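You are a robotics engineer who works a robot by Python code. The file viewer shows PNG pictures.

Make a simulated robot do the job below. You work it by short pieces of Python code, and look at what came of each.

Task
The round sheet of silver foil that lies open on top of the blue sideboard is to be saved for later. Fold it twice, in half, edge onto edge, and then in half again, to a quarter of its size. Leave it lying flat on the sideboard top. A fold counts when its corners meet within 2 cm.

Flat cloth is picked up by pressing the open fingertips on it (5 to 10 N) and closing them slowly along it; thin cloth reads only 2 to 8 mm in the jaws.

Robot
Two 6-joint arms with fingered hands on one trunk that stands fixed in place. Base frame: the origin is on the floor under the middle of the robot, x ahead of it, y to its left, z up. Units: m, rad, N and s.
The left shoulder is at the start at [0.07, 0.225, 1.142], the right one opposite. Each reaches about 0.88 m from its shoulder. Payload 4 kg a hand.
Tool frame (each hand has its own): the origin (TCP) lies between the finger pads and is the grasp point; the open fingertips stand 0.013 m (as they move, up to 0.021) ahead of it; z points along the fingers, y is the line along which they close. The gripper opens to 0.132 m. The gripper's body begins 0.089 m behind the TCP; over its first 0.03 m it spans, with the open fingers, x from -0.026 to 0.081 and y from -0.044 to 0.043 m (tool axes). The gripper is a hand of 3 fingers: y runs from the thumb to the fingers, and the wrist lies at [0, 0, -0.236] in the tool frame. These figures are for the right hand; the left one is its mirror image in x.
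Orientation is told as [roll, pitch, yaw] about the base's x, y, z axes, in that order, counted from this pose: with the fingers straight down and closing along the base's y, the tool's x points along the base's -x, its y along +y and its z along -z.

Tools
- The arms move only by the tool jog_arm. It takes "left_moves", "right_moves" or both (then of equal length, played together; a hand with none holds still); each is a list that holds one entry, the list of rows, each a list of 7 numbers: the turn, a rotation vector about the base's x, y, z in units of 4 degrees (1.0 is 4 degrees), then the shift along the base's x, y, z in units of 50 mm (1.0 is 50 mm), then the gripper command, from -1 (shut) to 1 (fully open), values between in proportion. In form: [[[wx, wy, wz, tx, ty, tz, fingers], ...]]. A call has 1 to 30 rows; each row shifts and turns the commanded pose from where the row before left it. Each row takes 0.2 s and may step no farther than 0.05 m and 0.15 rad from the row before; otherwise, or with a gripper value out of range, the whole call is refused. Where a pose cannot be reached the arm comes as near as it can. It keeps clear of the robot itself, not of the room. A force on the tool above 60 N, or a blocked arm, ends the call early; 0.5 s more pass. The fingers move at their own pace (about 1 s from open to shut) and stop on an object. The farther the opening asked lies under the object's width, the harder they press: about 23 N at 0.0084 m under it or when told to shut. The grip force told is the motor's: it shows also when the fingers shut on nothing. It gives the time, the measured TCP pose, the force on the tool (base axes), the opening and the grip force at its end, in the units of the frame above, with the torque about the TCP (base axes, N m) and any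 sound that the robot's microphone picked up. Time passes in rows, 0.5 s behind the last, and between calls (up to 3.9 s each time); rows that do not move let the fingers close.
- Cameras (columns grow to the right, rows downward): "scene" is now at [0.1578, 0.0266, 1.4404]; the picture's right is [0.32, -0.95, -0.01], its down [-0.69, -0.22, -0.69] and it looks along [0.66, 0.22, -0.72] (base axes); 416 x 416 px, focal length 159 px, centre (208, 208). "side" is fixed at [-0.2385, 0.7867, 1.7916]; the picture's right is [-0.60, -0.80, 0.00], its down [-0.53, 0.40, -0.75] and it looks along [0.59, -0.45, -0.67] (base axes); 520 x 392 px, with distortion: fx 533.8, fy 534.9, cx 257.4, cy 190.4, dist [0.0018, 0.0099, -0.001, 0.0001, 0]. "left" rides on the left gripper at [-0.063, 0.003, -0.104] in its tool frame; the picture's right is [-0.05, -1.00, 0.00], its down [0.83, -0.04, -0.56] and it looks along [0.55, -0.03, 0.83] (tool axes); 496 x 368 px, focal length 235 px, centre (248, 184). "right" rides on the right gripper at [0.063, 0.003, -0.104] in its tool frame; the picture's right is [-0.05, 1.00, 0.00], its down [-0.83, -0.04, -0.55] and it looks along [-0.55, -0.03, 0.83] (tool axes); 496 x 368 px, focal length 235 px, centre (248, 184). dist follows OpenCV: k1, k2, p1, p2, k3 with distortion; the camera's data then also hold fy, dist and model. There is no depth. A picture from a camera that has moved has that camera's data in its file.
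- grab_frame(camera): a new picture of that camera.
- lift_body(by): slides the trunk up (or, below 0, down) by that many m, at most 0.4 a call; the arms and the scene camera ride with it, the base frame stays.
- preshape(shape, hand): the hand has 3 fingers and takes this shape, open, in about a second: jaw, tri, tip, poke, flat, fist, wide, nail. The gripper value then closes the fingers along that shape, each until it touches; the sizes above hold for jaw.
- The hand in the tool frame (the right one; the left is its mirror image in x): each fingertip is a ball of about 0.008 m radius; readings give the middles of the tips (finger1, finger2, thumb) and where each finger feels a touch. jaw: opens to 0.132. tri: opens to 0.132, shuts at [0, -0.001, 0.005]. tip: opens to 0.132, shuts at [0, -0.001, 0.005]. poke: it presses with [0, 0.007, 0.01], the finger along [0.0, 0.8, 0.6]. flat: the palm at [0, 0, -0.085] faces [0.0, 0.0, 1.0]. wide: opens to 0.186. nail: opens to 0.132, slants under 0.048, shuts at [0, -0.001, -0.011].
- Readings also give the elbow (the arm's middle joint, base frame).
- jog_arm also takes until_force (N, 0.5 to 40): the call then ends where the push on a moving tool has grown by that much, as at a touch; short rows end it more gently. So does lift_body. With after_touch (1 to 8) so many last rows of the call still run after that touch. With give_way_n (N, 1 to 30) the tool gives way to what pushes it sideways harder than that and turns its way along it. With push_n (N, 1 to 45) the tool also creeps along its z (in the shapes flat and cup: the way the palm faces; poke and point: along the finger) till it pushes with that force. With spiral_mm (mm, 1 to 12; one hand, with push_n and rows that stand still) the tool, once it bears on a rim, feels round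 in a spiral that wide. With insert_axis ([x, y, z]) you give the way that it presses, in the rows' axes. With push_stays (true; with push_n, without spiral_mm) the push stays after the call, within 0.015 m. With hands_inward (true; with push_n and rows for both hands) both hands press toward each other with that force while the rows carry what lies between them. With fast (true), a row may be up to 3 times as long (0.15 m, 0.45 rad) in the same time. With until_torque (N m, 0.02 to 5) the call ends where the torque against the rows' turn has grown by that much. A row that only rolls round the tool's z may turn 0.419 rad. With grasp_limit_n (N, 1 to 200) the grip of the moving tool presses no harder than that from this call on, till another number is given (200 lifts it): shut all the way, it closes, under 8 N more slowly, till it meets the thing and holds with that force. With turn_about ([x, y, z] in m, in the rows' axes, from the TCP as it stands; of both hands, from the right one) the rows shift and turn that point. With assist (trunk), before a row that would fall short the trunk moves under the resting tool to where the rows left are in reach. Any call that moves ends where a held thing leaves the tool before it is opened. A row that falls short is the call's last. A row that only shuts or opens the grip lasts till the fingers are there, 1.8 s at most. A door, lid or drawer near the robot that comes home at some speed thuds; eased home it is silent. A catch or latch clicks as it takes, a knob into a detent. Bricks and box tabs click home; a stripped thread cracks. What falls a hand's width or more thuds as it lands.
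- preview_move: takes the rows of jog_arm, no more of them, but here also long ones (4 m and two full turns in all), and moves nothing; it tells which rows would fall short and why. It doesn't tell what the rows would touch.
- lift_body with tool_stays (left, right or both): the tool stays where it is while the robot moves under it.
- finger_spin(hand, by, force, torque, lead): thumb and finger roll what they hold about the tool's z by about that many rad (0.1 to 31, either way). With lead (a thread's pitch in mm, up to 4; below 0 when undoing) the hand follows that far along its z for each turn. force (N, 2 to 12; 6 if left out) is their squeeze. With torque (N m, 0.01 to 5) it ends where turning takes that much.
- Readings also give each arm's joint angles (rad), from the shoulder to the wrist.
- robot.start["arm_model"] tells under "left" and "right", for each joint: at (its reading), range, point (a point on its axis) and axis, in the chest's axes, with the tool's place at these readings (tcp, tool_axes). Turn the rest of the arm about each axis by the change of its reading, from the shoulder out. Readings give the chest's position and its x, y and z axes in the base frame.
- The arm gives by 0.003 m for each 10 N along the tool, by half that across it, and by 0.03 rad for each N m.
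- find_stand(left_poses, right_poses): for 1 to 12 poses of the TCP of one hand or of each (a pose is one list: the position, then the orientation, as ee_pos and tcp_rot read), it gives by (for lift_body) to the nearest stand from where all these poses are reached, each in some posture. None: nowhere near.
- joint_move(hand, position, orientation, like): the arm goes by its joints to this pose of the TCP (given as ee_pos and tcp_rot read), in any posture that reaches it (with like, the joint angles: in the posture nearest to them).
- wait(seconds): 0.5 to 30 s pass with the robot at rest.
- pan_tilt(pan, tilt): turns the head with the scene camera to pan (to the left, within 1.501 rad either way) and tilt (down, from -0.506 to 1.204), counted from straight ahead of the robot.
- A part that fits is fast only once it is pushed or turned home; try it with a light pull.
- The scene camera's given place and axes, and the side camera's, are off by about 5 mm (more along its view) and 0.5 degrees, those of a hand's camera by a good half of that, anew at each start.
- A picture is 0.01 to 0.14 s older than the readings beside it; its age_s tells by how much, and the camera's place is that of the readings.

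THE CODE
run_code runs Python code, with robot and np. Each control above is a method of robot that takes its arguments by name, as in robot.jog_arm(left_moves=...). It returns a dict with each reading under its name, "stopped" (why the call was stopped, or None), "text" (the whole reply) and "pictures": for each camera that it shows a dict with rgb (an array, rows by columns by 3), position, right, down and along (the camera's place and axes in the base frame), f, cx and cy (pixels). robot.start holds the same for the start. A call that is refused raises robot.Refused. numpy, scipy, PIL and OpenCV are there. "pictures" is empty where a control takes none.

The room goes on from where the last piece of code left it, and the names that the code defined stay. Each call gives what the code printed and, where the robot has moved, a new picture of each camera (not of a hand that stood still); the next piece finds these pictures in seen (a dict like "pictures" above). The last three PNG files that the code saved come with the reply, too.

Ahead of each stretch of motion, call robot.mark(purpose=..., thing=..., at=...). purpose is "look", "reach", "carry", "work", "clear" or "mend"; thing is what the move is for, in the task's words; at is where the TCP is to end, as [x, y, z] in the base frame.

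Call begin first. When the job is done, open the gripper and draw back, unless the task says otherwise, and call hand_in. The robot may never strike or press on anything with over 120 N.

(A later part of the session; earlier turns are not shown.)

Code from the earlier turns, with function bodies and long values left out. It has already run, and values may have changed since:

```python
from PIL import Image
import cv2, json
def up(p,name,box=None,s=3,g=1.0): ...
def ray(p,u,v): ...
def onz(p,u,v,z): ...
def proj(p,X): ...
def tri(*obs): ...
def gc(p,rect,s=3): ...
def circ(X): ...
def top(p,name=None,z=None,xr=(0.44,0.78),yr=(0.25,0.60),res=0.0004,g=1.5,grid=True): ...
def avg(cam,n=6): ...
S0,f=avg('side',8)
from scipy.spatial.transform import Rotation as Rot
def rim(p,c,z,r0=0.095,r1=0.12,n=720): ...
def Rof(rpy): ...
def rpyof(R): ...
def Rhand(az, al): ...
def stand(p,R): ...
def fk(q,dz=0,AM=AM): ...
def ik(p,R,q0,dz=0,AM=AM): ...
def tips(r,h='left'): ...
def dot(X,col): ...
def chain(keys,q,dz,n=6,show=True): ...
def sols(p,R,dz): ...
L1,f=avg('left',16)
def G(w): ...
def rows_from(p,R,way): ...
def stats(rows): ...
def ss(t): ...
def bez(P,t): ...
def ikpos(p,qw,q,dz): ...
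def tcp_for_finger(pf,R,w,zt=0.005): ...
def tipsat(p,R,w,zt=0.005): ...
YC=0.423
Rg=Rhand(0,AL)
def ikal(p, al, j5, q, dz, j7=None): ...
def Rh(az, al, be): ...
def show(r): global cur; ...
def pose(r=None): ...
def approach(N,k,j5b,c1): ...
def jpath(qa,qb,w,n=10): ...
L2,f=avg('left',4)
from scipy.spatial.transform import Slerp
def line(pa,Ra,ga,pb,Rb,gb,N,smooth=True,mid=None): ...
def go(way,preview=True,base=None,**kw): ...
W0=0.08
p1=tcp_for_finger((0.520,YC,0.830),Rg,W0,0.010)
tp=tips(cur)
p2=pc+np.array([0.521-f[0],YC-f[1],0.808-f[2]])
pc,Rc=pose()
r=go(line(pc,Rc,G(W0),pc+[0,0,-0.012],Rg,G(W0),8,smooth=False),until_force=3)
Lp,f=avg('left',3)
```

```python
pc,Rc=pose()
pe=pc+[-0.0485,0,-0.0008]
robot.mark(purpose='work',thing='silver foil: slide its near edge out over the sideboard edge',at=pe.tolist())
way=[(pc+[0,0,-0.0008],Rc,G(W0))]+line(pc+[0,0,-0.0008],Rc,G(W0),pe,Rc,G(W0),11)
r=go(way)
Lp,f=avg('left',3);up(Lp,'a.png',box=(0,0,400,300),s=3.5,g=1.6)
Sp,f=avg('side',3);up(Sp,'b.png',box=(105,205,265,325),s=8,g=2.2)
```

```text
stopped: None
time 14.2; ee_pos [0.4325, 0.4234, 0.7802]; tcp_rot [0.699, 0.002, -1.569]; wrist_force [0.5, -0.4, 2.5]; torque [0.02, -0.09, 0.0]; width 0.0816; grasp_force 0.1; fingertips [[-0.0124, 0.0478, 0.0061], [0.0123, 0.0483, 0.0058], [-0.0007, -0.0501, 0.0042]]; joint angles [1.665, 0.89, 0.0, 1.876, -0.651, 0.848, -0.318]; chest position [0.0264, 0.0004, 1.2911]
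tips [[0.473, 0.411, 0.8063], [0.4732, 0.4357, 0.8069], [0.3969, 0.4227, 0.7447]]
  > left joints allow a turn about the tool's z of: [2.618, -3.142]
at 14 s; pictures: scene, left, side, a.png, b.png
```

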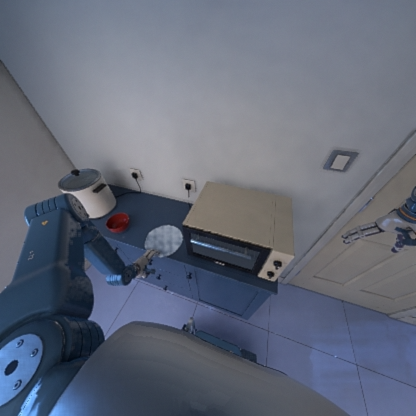

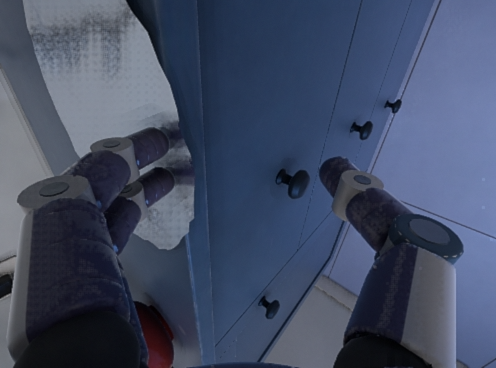

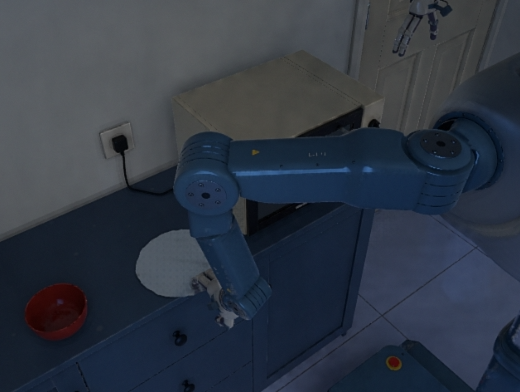

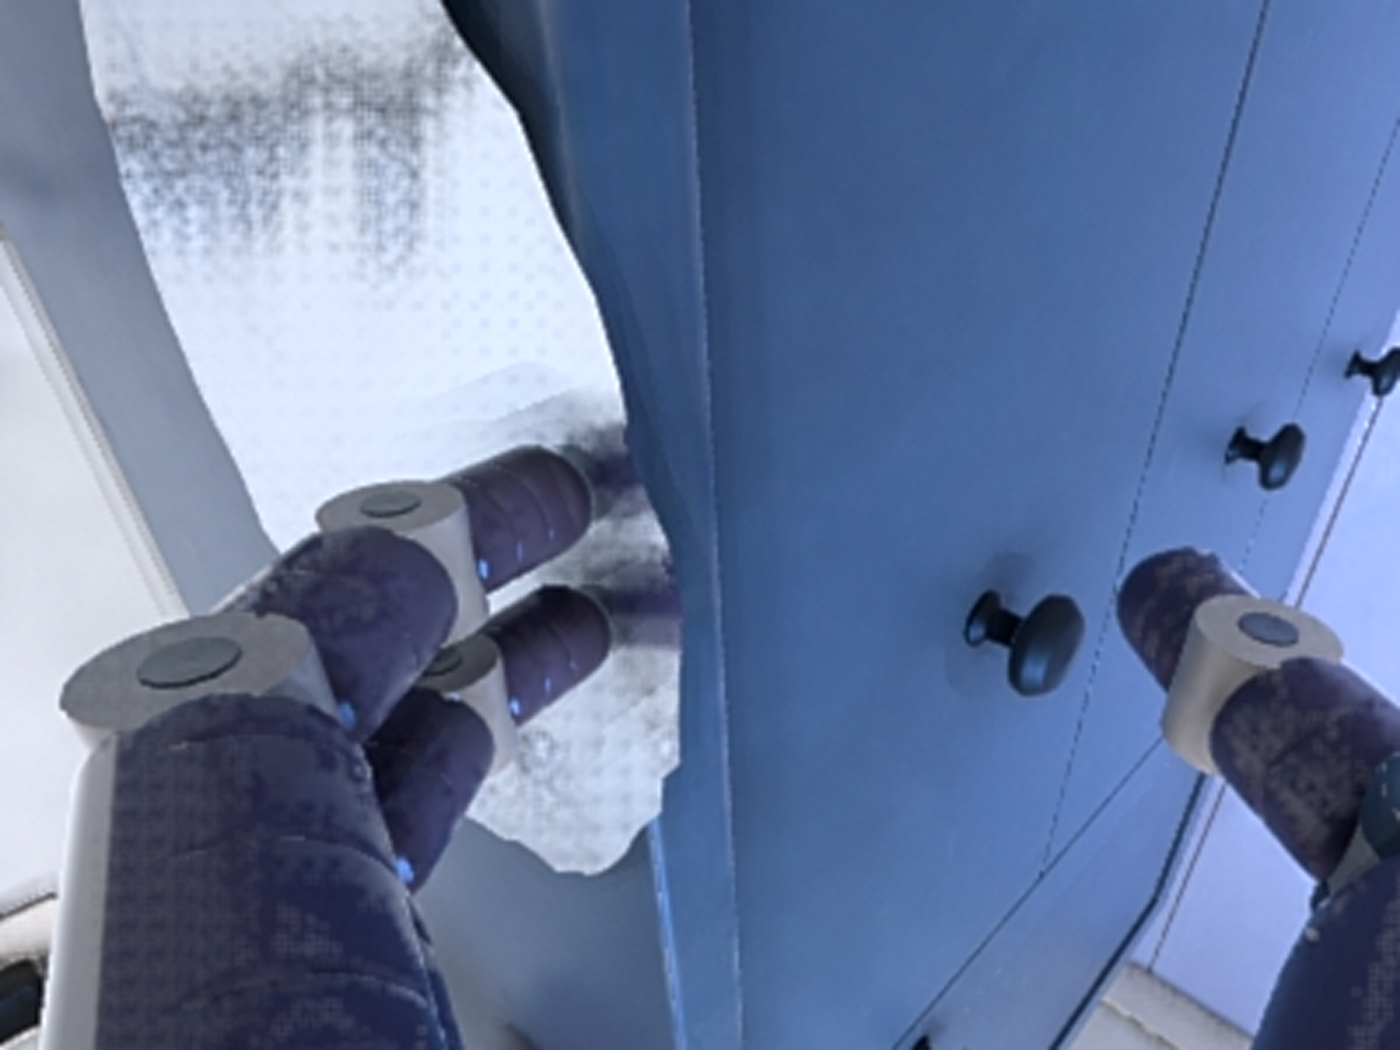

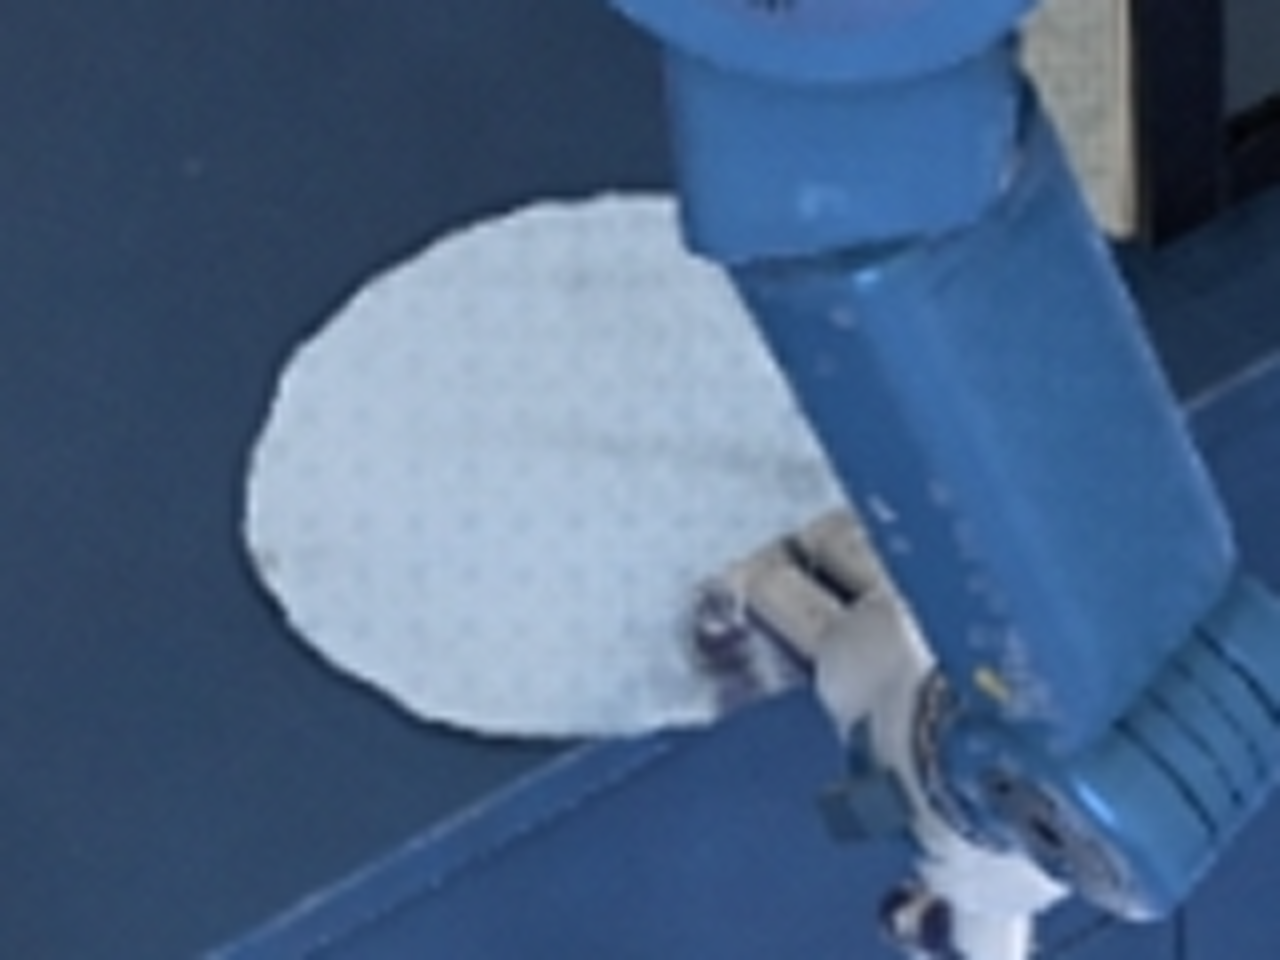

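```python
def tcp_for_thumb(pt,R,w): return np.array(pt)-R@np.array([0,-w/2-0.0095,0.004])
pc,Rc=pose();f0=tips(cur)[:2].mean(0)
W1=0.026
T1=np.array([0.452,YC,0.790]);pa=tcp_for_thumb(T1,Rg,W1);f1=tipsat(pa,Rg,W1,0.006)[0]
pb=tcp_for_thumb((0.452,YC,0.805),Rg,0.002)
robot.mark(purpose='reach',thing='near edge of the silver foil',at=pb.tolist())
way=[(pc+[0,0,0.006],Rg,G(W0))]
for i in range(1,8):
    t=ss(i/7);w=W0+(W1-W0)*t;f=bez([f0+[0,0,0.006],f0+[0.003,0,0.013],f1],i/7)
    way.append((tcp_for_finger(f,Rg,w,0.006),Rg,G(w)))
r=go(way)
Lp,f=avg('left',3);up(Lp,'a.png',box=(50,0,450,300),s=3.5,g=1.6)
```

```text
stopped: None
time 16.4; ee_pos [0.4664, 0.4249, 0.8073]; tcp_rot [0.699, 0.001, -1.569]; wrist_force [-0.1, -0.2, 0.2]; torque [-0.01, -0.01, -0.02]; width 0.026; grasp_force 0.0; fingertips [[-0.0117, 0.0186, 0.0043], [0.0127, 0.0182, 0.0036], [0.0005, -0.0168, 0.0025]]; joint angles [1.799, 0.916, 0.0, 1.894, -0.592, 0.728, -0.389]; chest position [0.0266, 0.0008, 1.2911]
tips [[0.4834, 0.4132, 0.816], [0.4826, 0.4376, 0.8163], [0.4551, 0.4254, 0.7946]]
  > left joints allow a turn about the tool's z of: [2.618, -3.316]
at 17 s; pictures: scene, left, side, a.png
```

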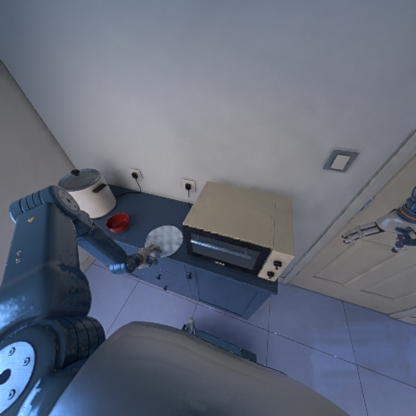

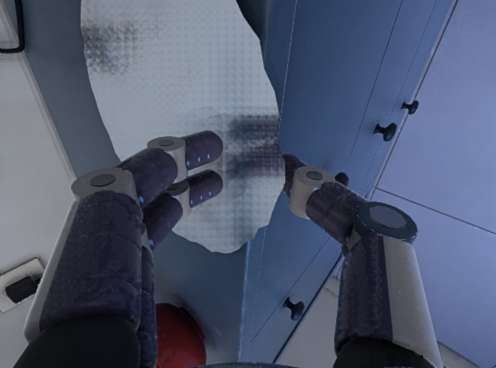

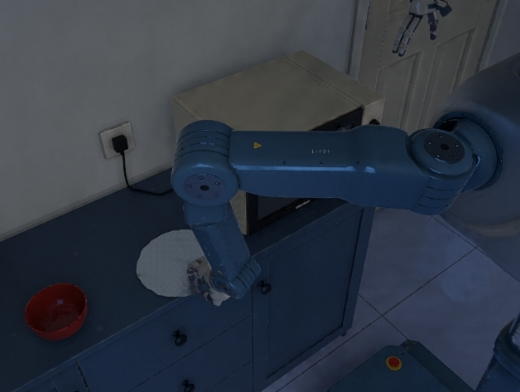

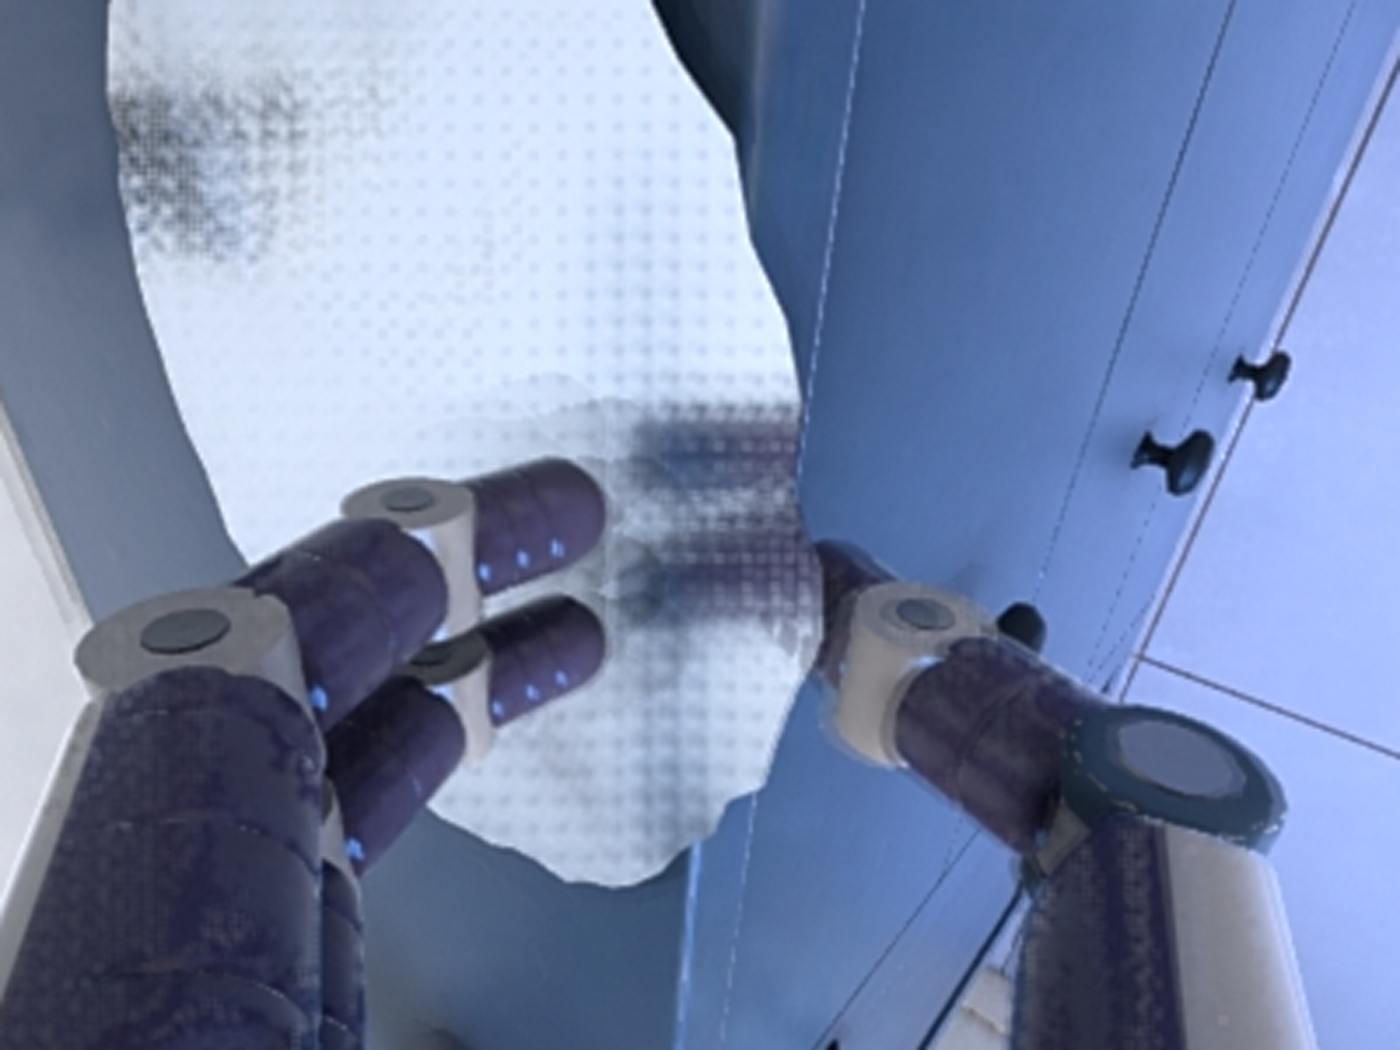

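```python
pc,Rc=pose()
pb=np.array([0.4585,pc[1]-0.001,0.8145])
way=line(pc,Rg,G(W1),pb,Rg,-1,6,smooth=False)+[(pb,Rg,-1)]
r=go(way)
Lp,f=avg('left',3);up(Lp,'a.png',box=(50,0,450,300),s=3.5,g=1.6)
Sp,f=avg('side',3);up(Sp,'b.png',box=(105,205,265,325),s=8,g=2.2)
```

```text
stopped: None
time 18.6; ee_pos [0.4591, 0.422, 0.8148]; tcp_rot [0.699, 0.001, -1.569]; wrist_force [0.4, 0.6, 0.8]; torque [0.0, 0.0, -0.02]; width 0.0002; grasp_force 6.4; fingertips [[-0.0116, 0.0049, 0.0062], [0.0128, 0.0051, 0.0065], [-0.0001, -0.0069, 0.006]]; joint angles [1.838, 0.974, 0.0, 1.932, -0.581, 0.716, -0.463]; chest position [0.0267, 0.0006, 1.2911]
tips [[0.4669, 0.4104, 0.8132], [0.4672, 0.4348, 0.8131], [0.4577, 0.4219, 0.8058]]
  > left joints allow a turn about the tool's z of: [2.618, -3.316]
at 19 s; pictures: scene, left, side, a.png, b.png
```

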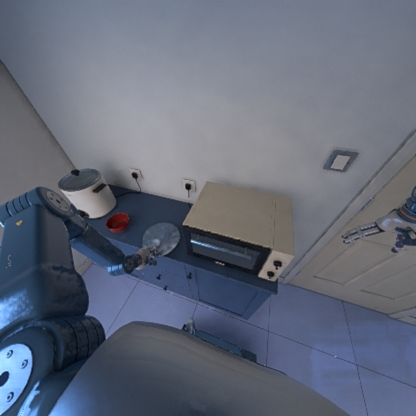

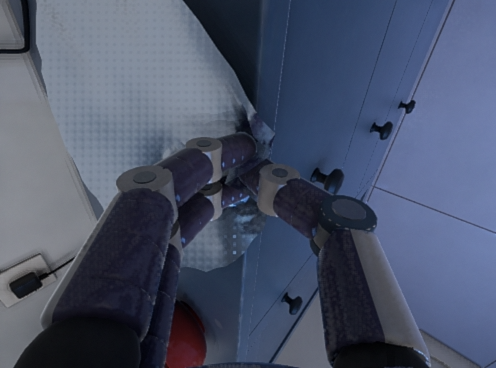

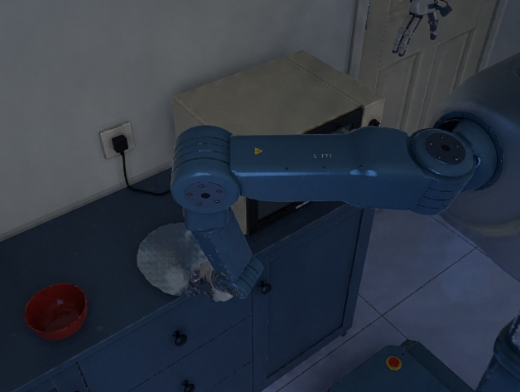

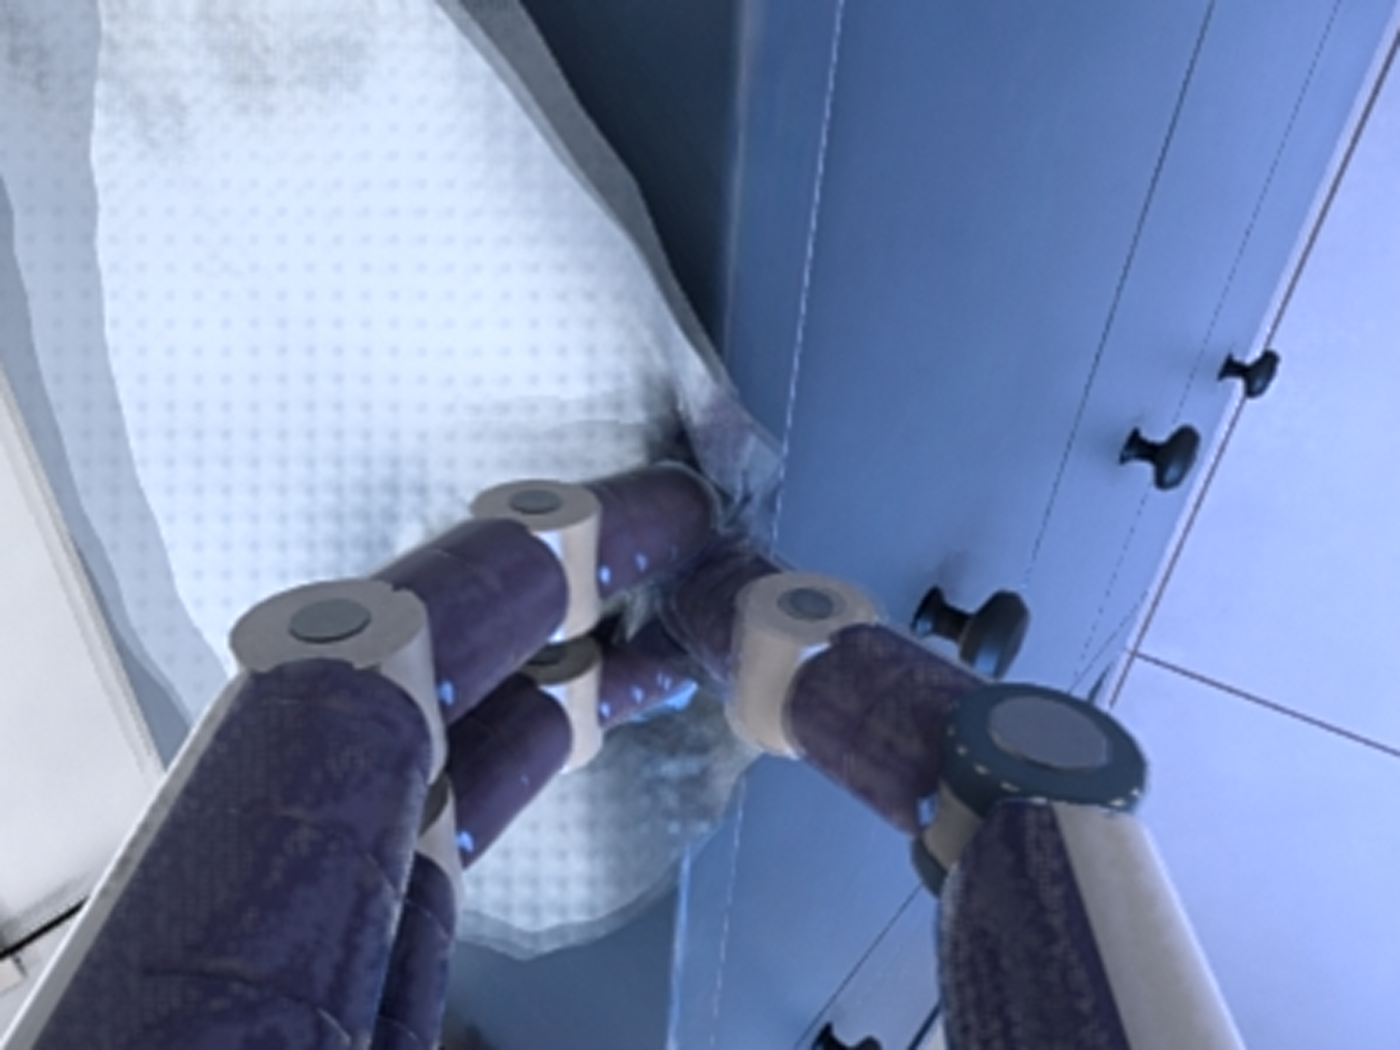

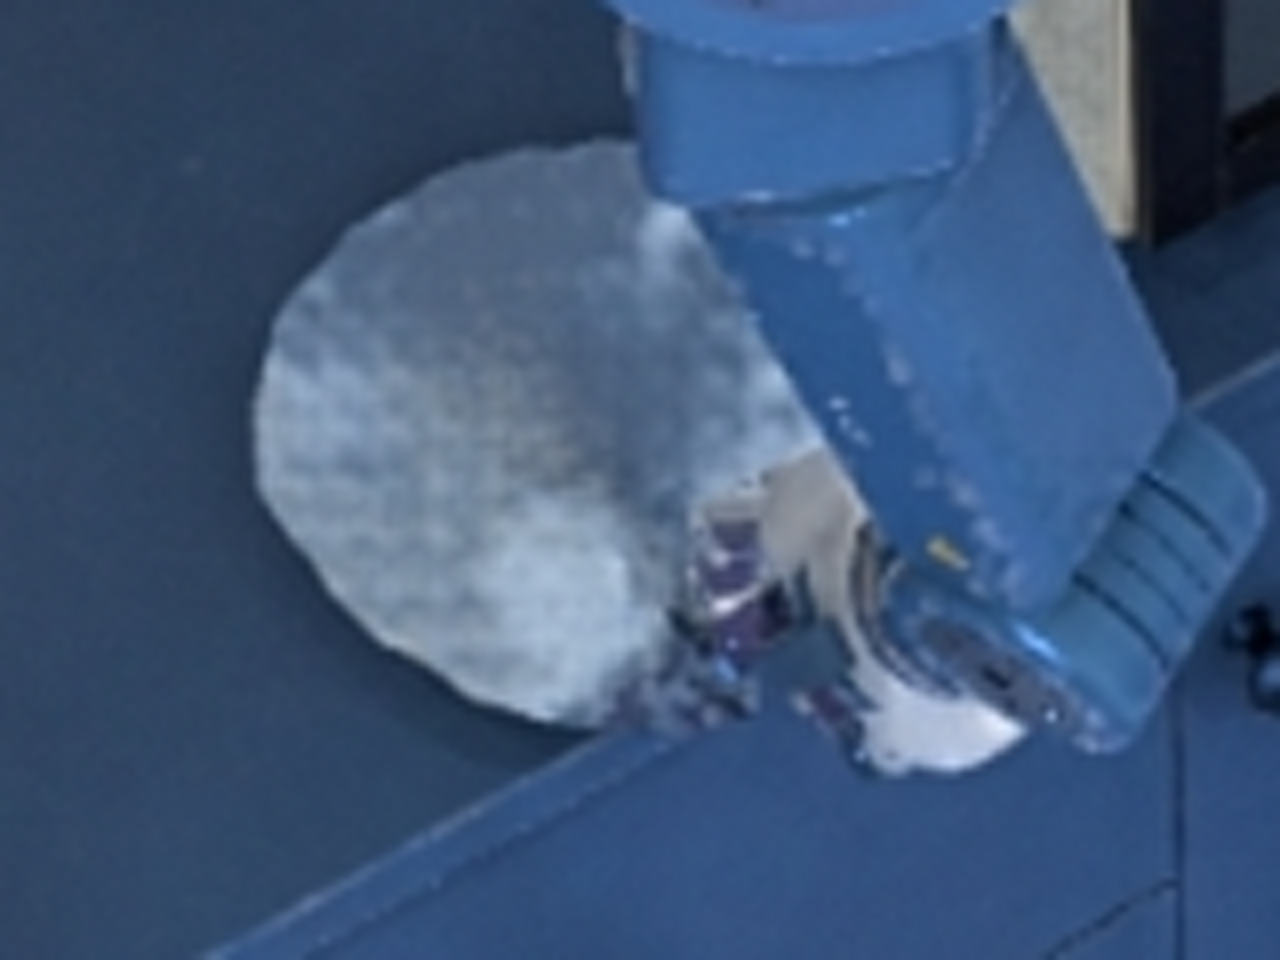

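```python
def snap(cam): return robot.grab_frame(camera=cam)['pictures'][cam]
A=[snap('left') for i in range(3)]
print([np.abs(np.asarray(A[i]['rgb'],float)-A[0]['rgb']).mean() for i in range(3)])
up(A[-1],'a.png',s=3,g=1.6)
Sp,f=avg('side',3);up(Sp,'b.png',box=(105,205,265,325),s=8,g=2.2)
Cp,f=avg('scene',3);up(Cp,'c.png',box=(100,190,220,300),s=9,g=1.8)
```

```text
[np.float64(0.0), np.float64(1.8121530212716221), np.float64(0.8039844115240766)]
at 19 s; pictures: a.png, b.png, c.png
```

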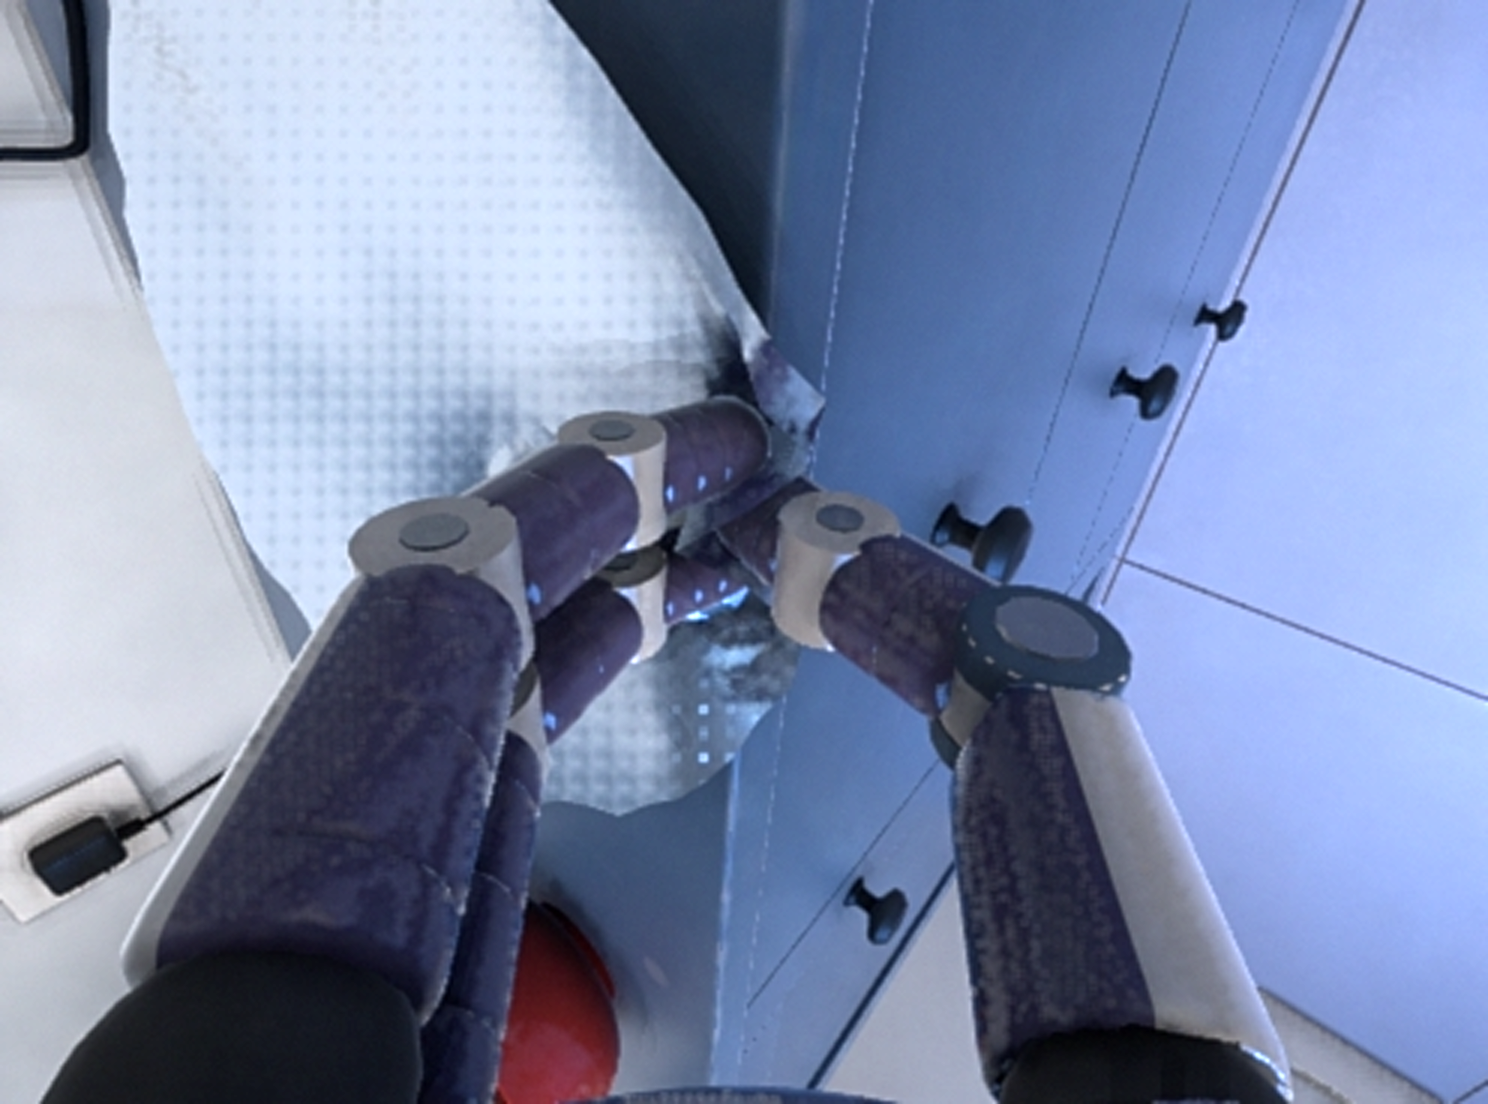

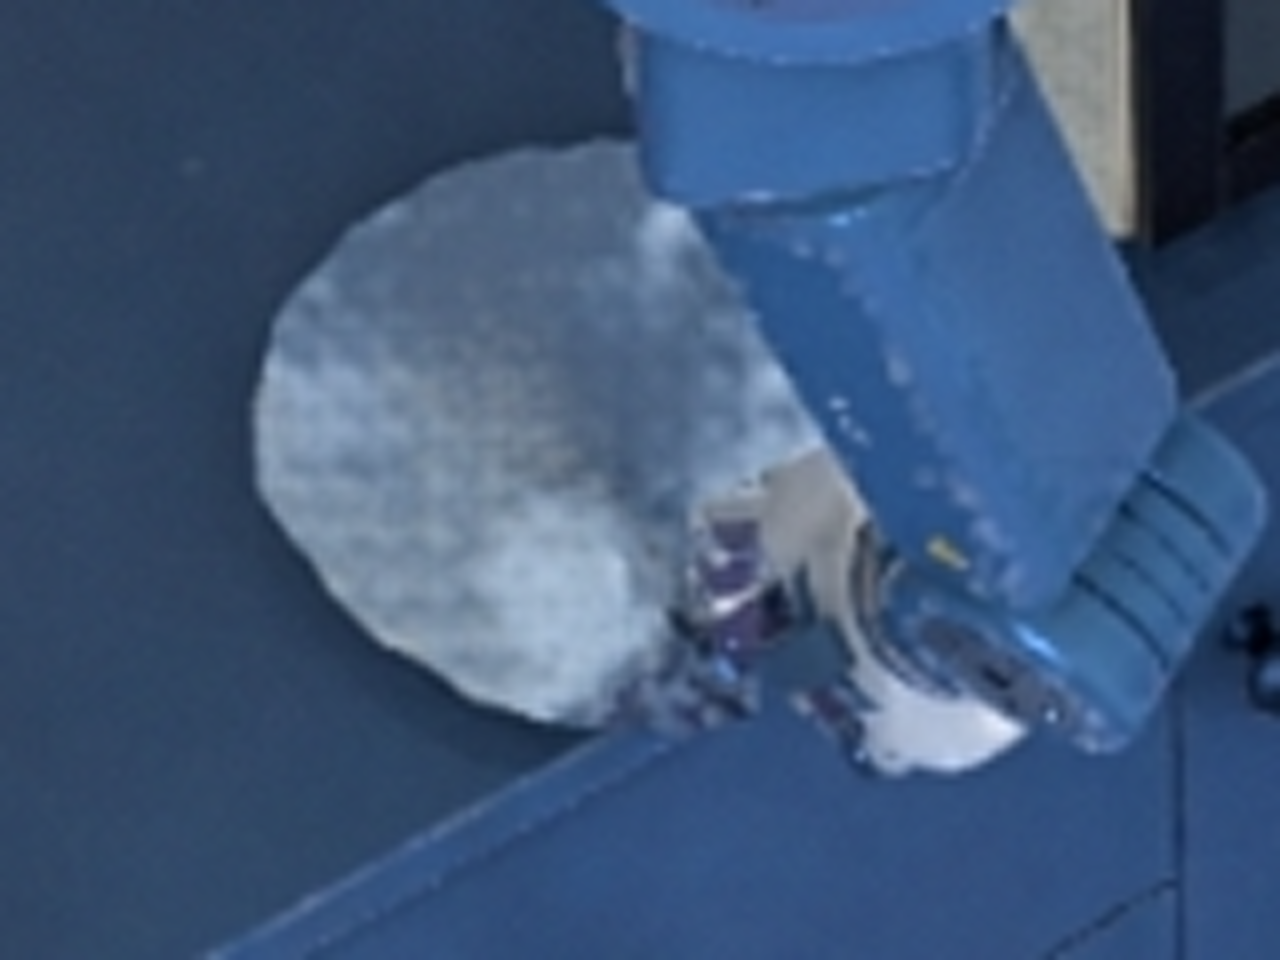

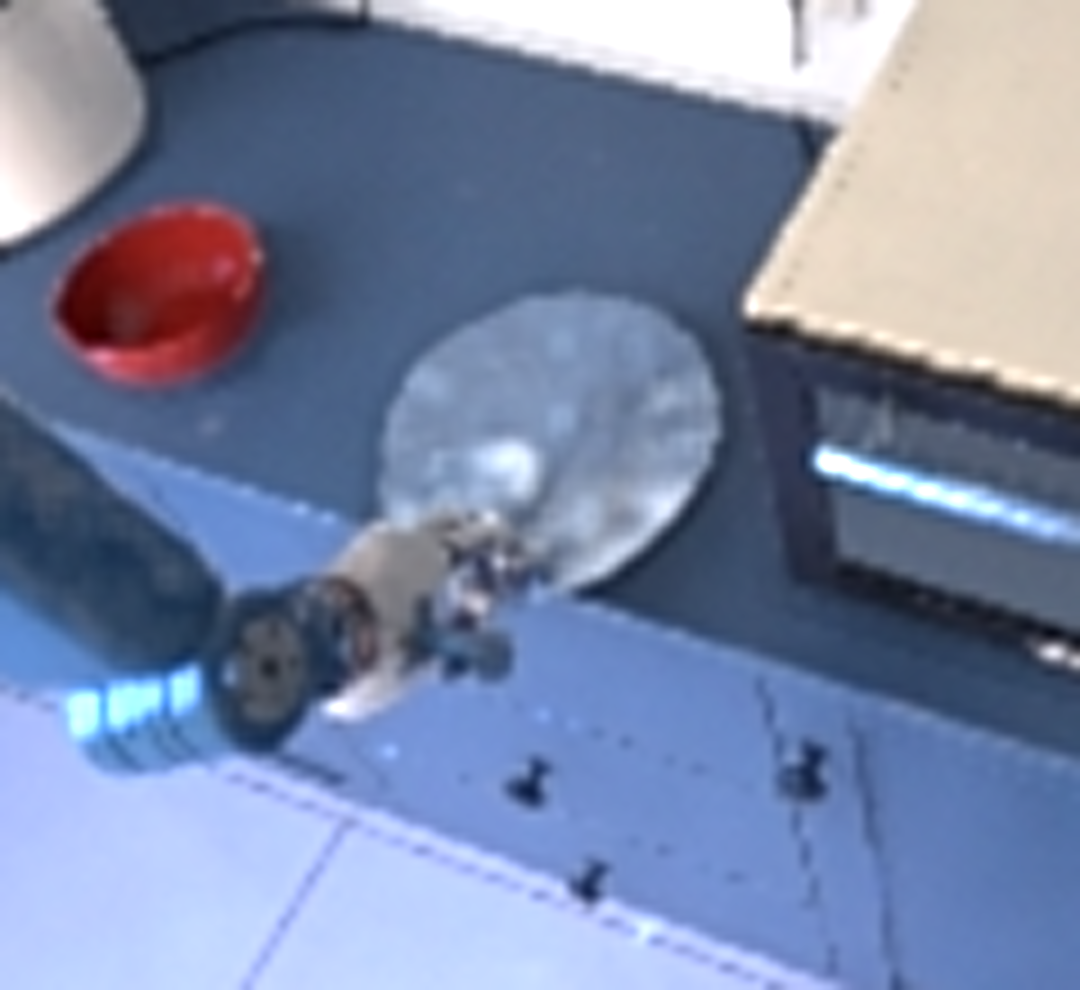

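```python
th0,rr0=rim(L1,(0.604,0.423),0.804,0.095,0.118,64)
rr0=np.where(np.abs(rr0-np.median(rr0))>0.0065,np.median(rr0),rr0);RIM=np.c_[rr0*np.cos(th0),rr0*np.sin(th0)]
print(np.round(np.median(rr0),4))
def overlay(p,curves,name,box=None,s=4,g=1.7):
    im=np.asarray(p['rgb']);b=box or (0,0,im.shape[1],im.shape[0])
    im=np.clip(cv2.resize(im[b[1]:b[3],b[0]:b[2]].astype(np.float32),None,fx=s,fy=s,interpolation=cv2.INTER_CUBIC)*g,0,255).astype(np.uint8)
    for X,col in curves:
        X=np.atleast_2d(X);ok=(X-p['position'])@p['along']>0.01
        for u,v in proj(p,X[ok]): cv2.circle(im,(int((u-b[0])*s),int((v-b[1])*s)),2,col,-1)
    Image.fromarray(im).save(name)
# shift the fixed cameras so that they agree with the hand camera at the foil
def fixed(p,dp):
    p=dict(p);p['position']=np.array(p['position'])+dp;return p
cs=gc(S0,(120,212,220,290));c_,r_,_=circ(np.array([onz(S0,u+0.5,v+0.5,0.804) for u,v in cs[::4]]));print(c_,r_)
DS=np.r_[np.array([0.604,0.423])-c_,0];print(DS)
def disc(tilt,x0=0.448,z0=0.802):
    t=np.radians(tilt);s_=RIM[:,0]+0.109
    return np.c_[x0+s_*np.cos(t),0.423+RIM[:,1],z0+s_*np.sin(t)]
cv=[(disc(0),(255,0,0)),(disc(10),(0,255,0)),(disc(20),(255,255,0))]
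overlay(fixed(Sp,DS),cv,'b.png',box=(105,205,265,325),s=8,g=2.2)
overlay(A[-1],cv,'a.png',s=2.5)
```

```text
0.1054
Traceback (most recent call last):
  File "code28", line 15, in <module>
    cs=gc(S0,(120,212,220,290));c_,r_,_=circ(np.array([onz(S0,u+0.5,v+0.5,0.804) for u,v in cs[::4]]));print(c_,r_)
  File "code2", line 28, in gc
    cv2.grabCut(im,m,tuple(int(a*s) for a in (rect[0],rect[1],rect[2]-rect[0],rect[3]-rect[1])),np.zeros((1,65)),np.zeros((1,65)),5,cv2.GC_INIT_WITH_RECT)
    ~~~~~~~~~~~^^^^^^^^^^^^^^^^^^^^^^^^^^^^^^^^^^^^^^^^^^^^^^^^^^^^^^^^^^^^^^^^^^^^^^^^^^^^^^^^^^^^^^^^^^^^^^^^^^^^^^^^^^^^^^^^^^^^^^^^^^^^^^^^^^^^^^^^^^^
cv2.error: OpenCV(4.12.0) /io/opencv/modules/imgproc/src/grabcut.cpp:557: error: (-5:Bad argument) image must have CV_8UC3 type in function 'grabCut'
at 19 s; pictures: none, as the robot has not moved
```

```python
def u8(p):
    p=dict(p);p['rgb']=np.clip(np.asarray(p['rgb']),0,255).astype(np.uint8);return p
cs=gc(u8(S0),(120,212,220,290));c_,r_,_=circ(np.array([onz(S0,u+0.5,v+0.5,0.804) for u,v in cs[::4]]));print(c_,r_)
DS=np.r_[np.array([0.604,0.423])-c_,0];print(DS)
def disc(tilt,x0=0.448,z0=0.802):
    t=np.radians(tilt);s_=RIM[:,0]+0.109
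    return np.c_[x0+s_*np.cos(t),0.423+RIM[:,1],z0+s_*np.sin(t)]
cv=[(disc(0),(255,0,0)),(disc(10),(0,255,0)),(disc(20),(255,255,0))]
overlay(fixed(Sp,DS),cv,'b.png',box=(105,205,265,325),s=8,g=2.2)
overlay(A[-1],cv,'a.png',s=2.5)
overlay(Cp,cv,'c.png',box=(120,200,200,280),s=12)
```

```text
[0.59634991 0.42016033] 0.10632620939372765
[0.00765009 0.00283967 0.        ]
at 19 s; pictures: b.png, a.png, c.png
```

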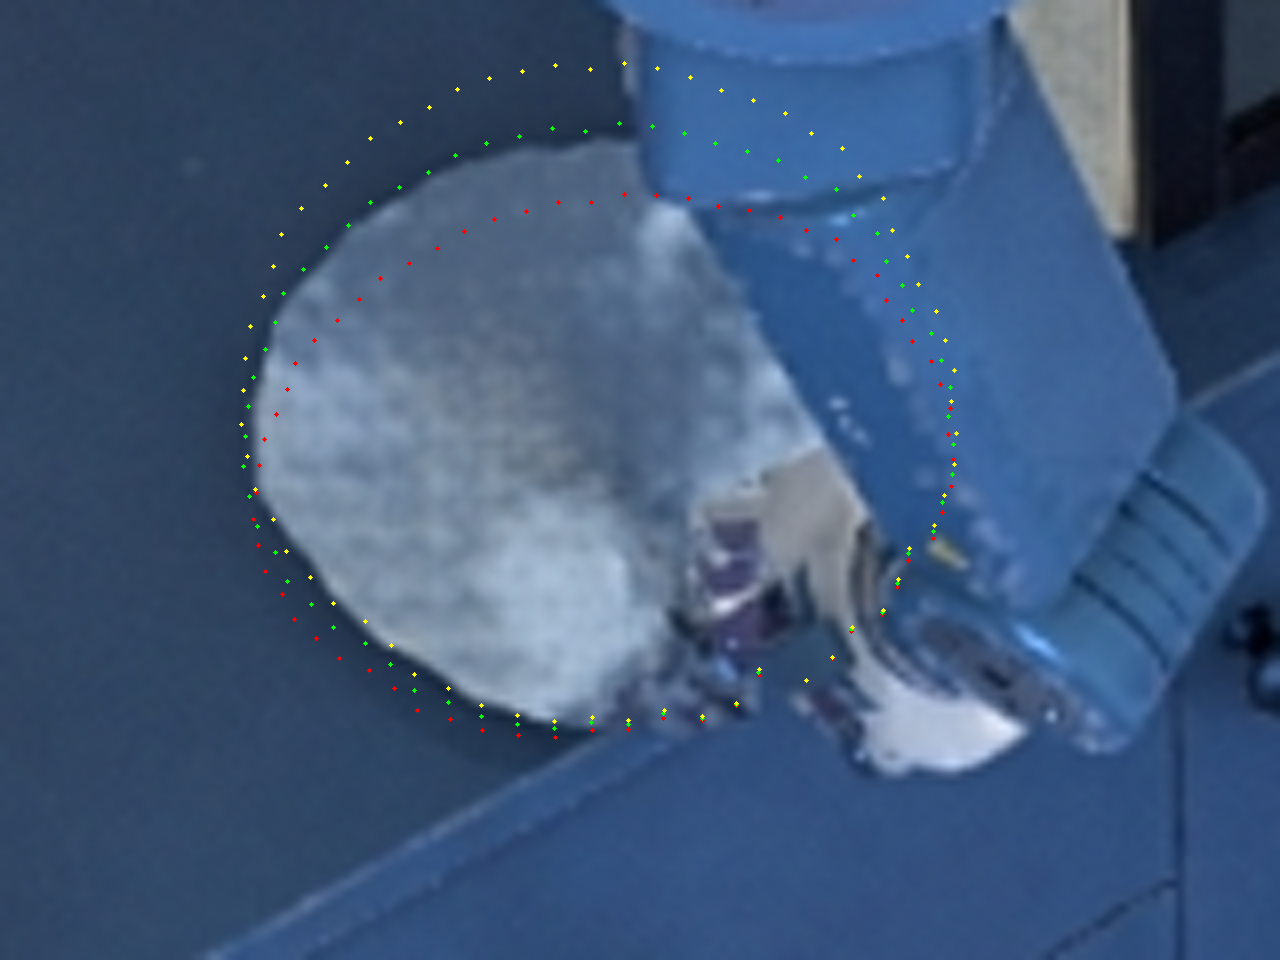

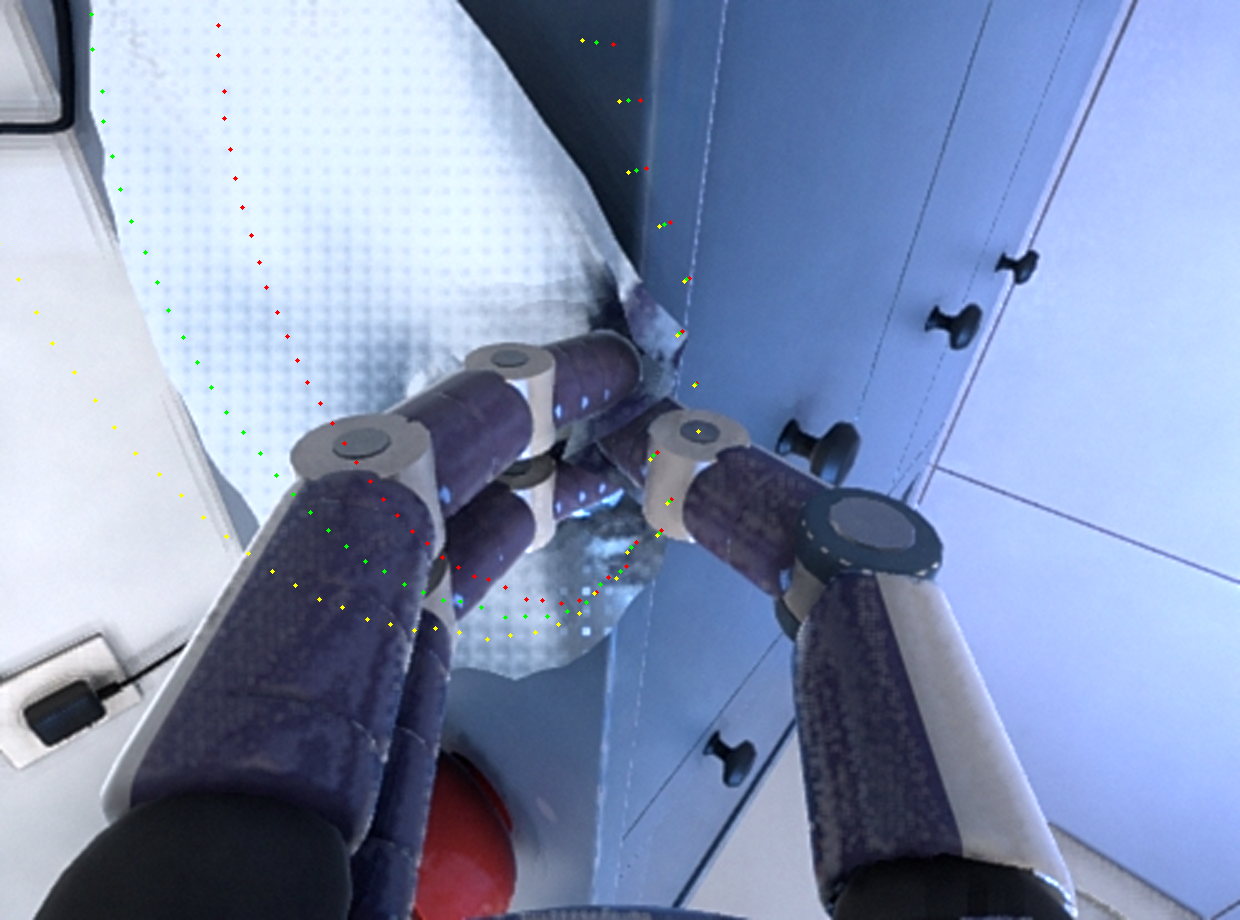

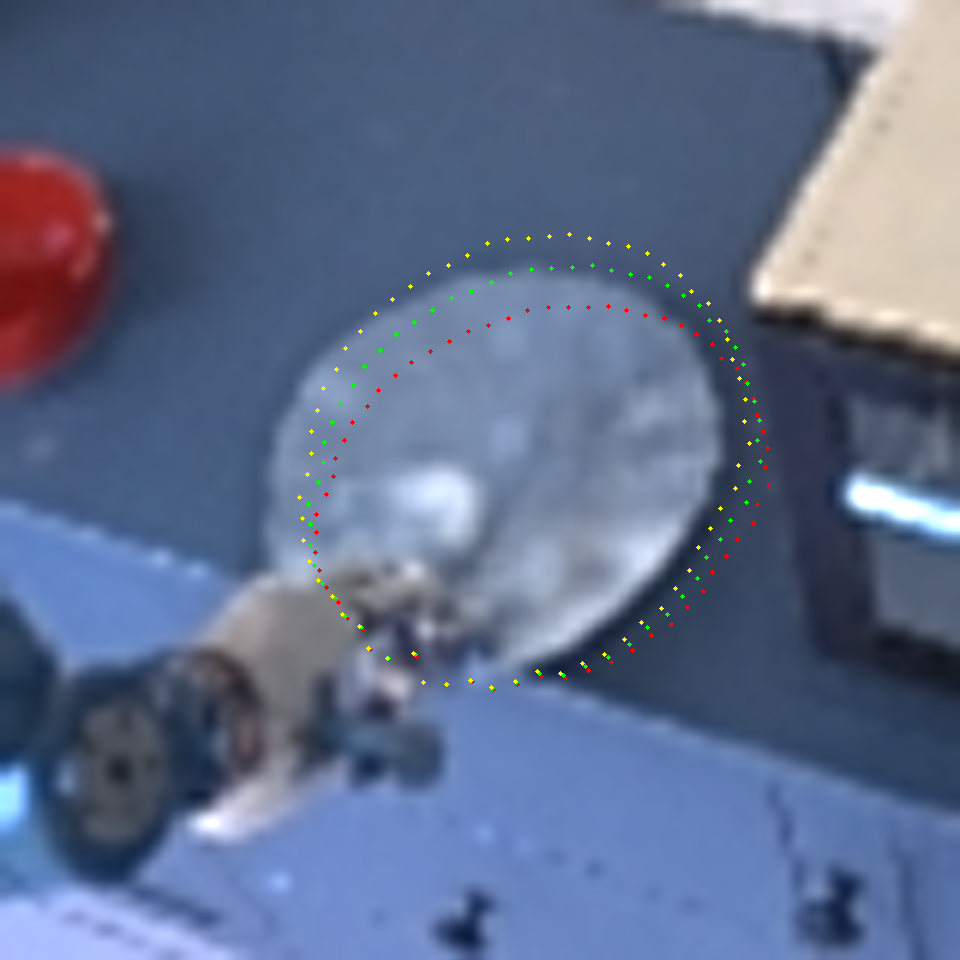

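```python
pc,Rc=pose()
robot.mark(purpose='mend',thing='silver foil: ease the pinch that dishes it',at=pc.tolist())
r=go([(pc,Rc,G(0.004)),(pc,Rc,G(0.008)),(pc,Rc,G(0.008))])
def looks(cv=[],lbox=None,ls=2.8):
    global Lp,Sp,Cp
    Sp,f=avg('side',3);Sp=fixed(Sp,DS);Cp,f=avg('scene',2);Lp=snap('left')
    overlay(Lp,cv,'a.png',box=lbox,s=ls,g=1.5);overlay(Sp,cv,'b.png',box=(95,175,275,325),s=7,g=2.1);overlay(Cp,cv,'c.png',box=(110,170,220,290),s=8,g=1.6)
looks([(disc(0,0.445,0.804),(255,0,0))])
```

```text
stopped: None
time 20.7; ee_pos [0.4592, 0.4221, 0.8147]; tcp_rot [0.699, 0.001, -1.569]; wrist_force [0.1, 0.2, 0.7]; torque [-0.01, -0.01, -0.01]; width 0.0093; grasp_force 0.0; fingertips [[-0.0121, 0.0128, 0.0052], [0.0121, 0.0127, 0.005], [-0.0003, -0.0126, 0.0044]]; joint angles [1.836, 0.974, 0.0, 1.932, -0.581, 0.716, -0.463]; chest position [0.0266, 0.0007, 1.2911]
tips [[0.4724, 0.41, 0.8189], [0.4721, 0.4342, 0.8191], [0.4524, 0.4218, 0.8032]]
  > left_mean force: [0.02, 0.07, 0.07]
  > left joints allow a turn about the tool's z of: [2.618, -3.316]
at 21 s; pictures: scene, left, side, a.png, b.png, c.png
```

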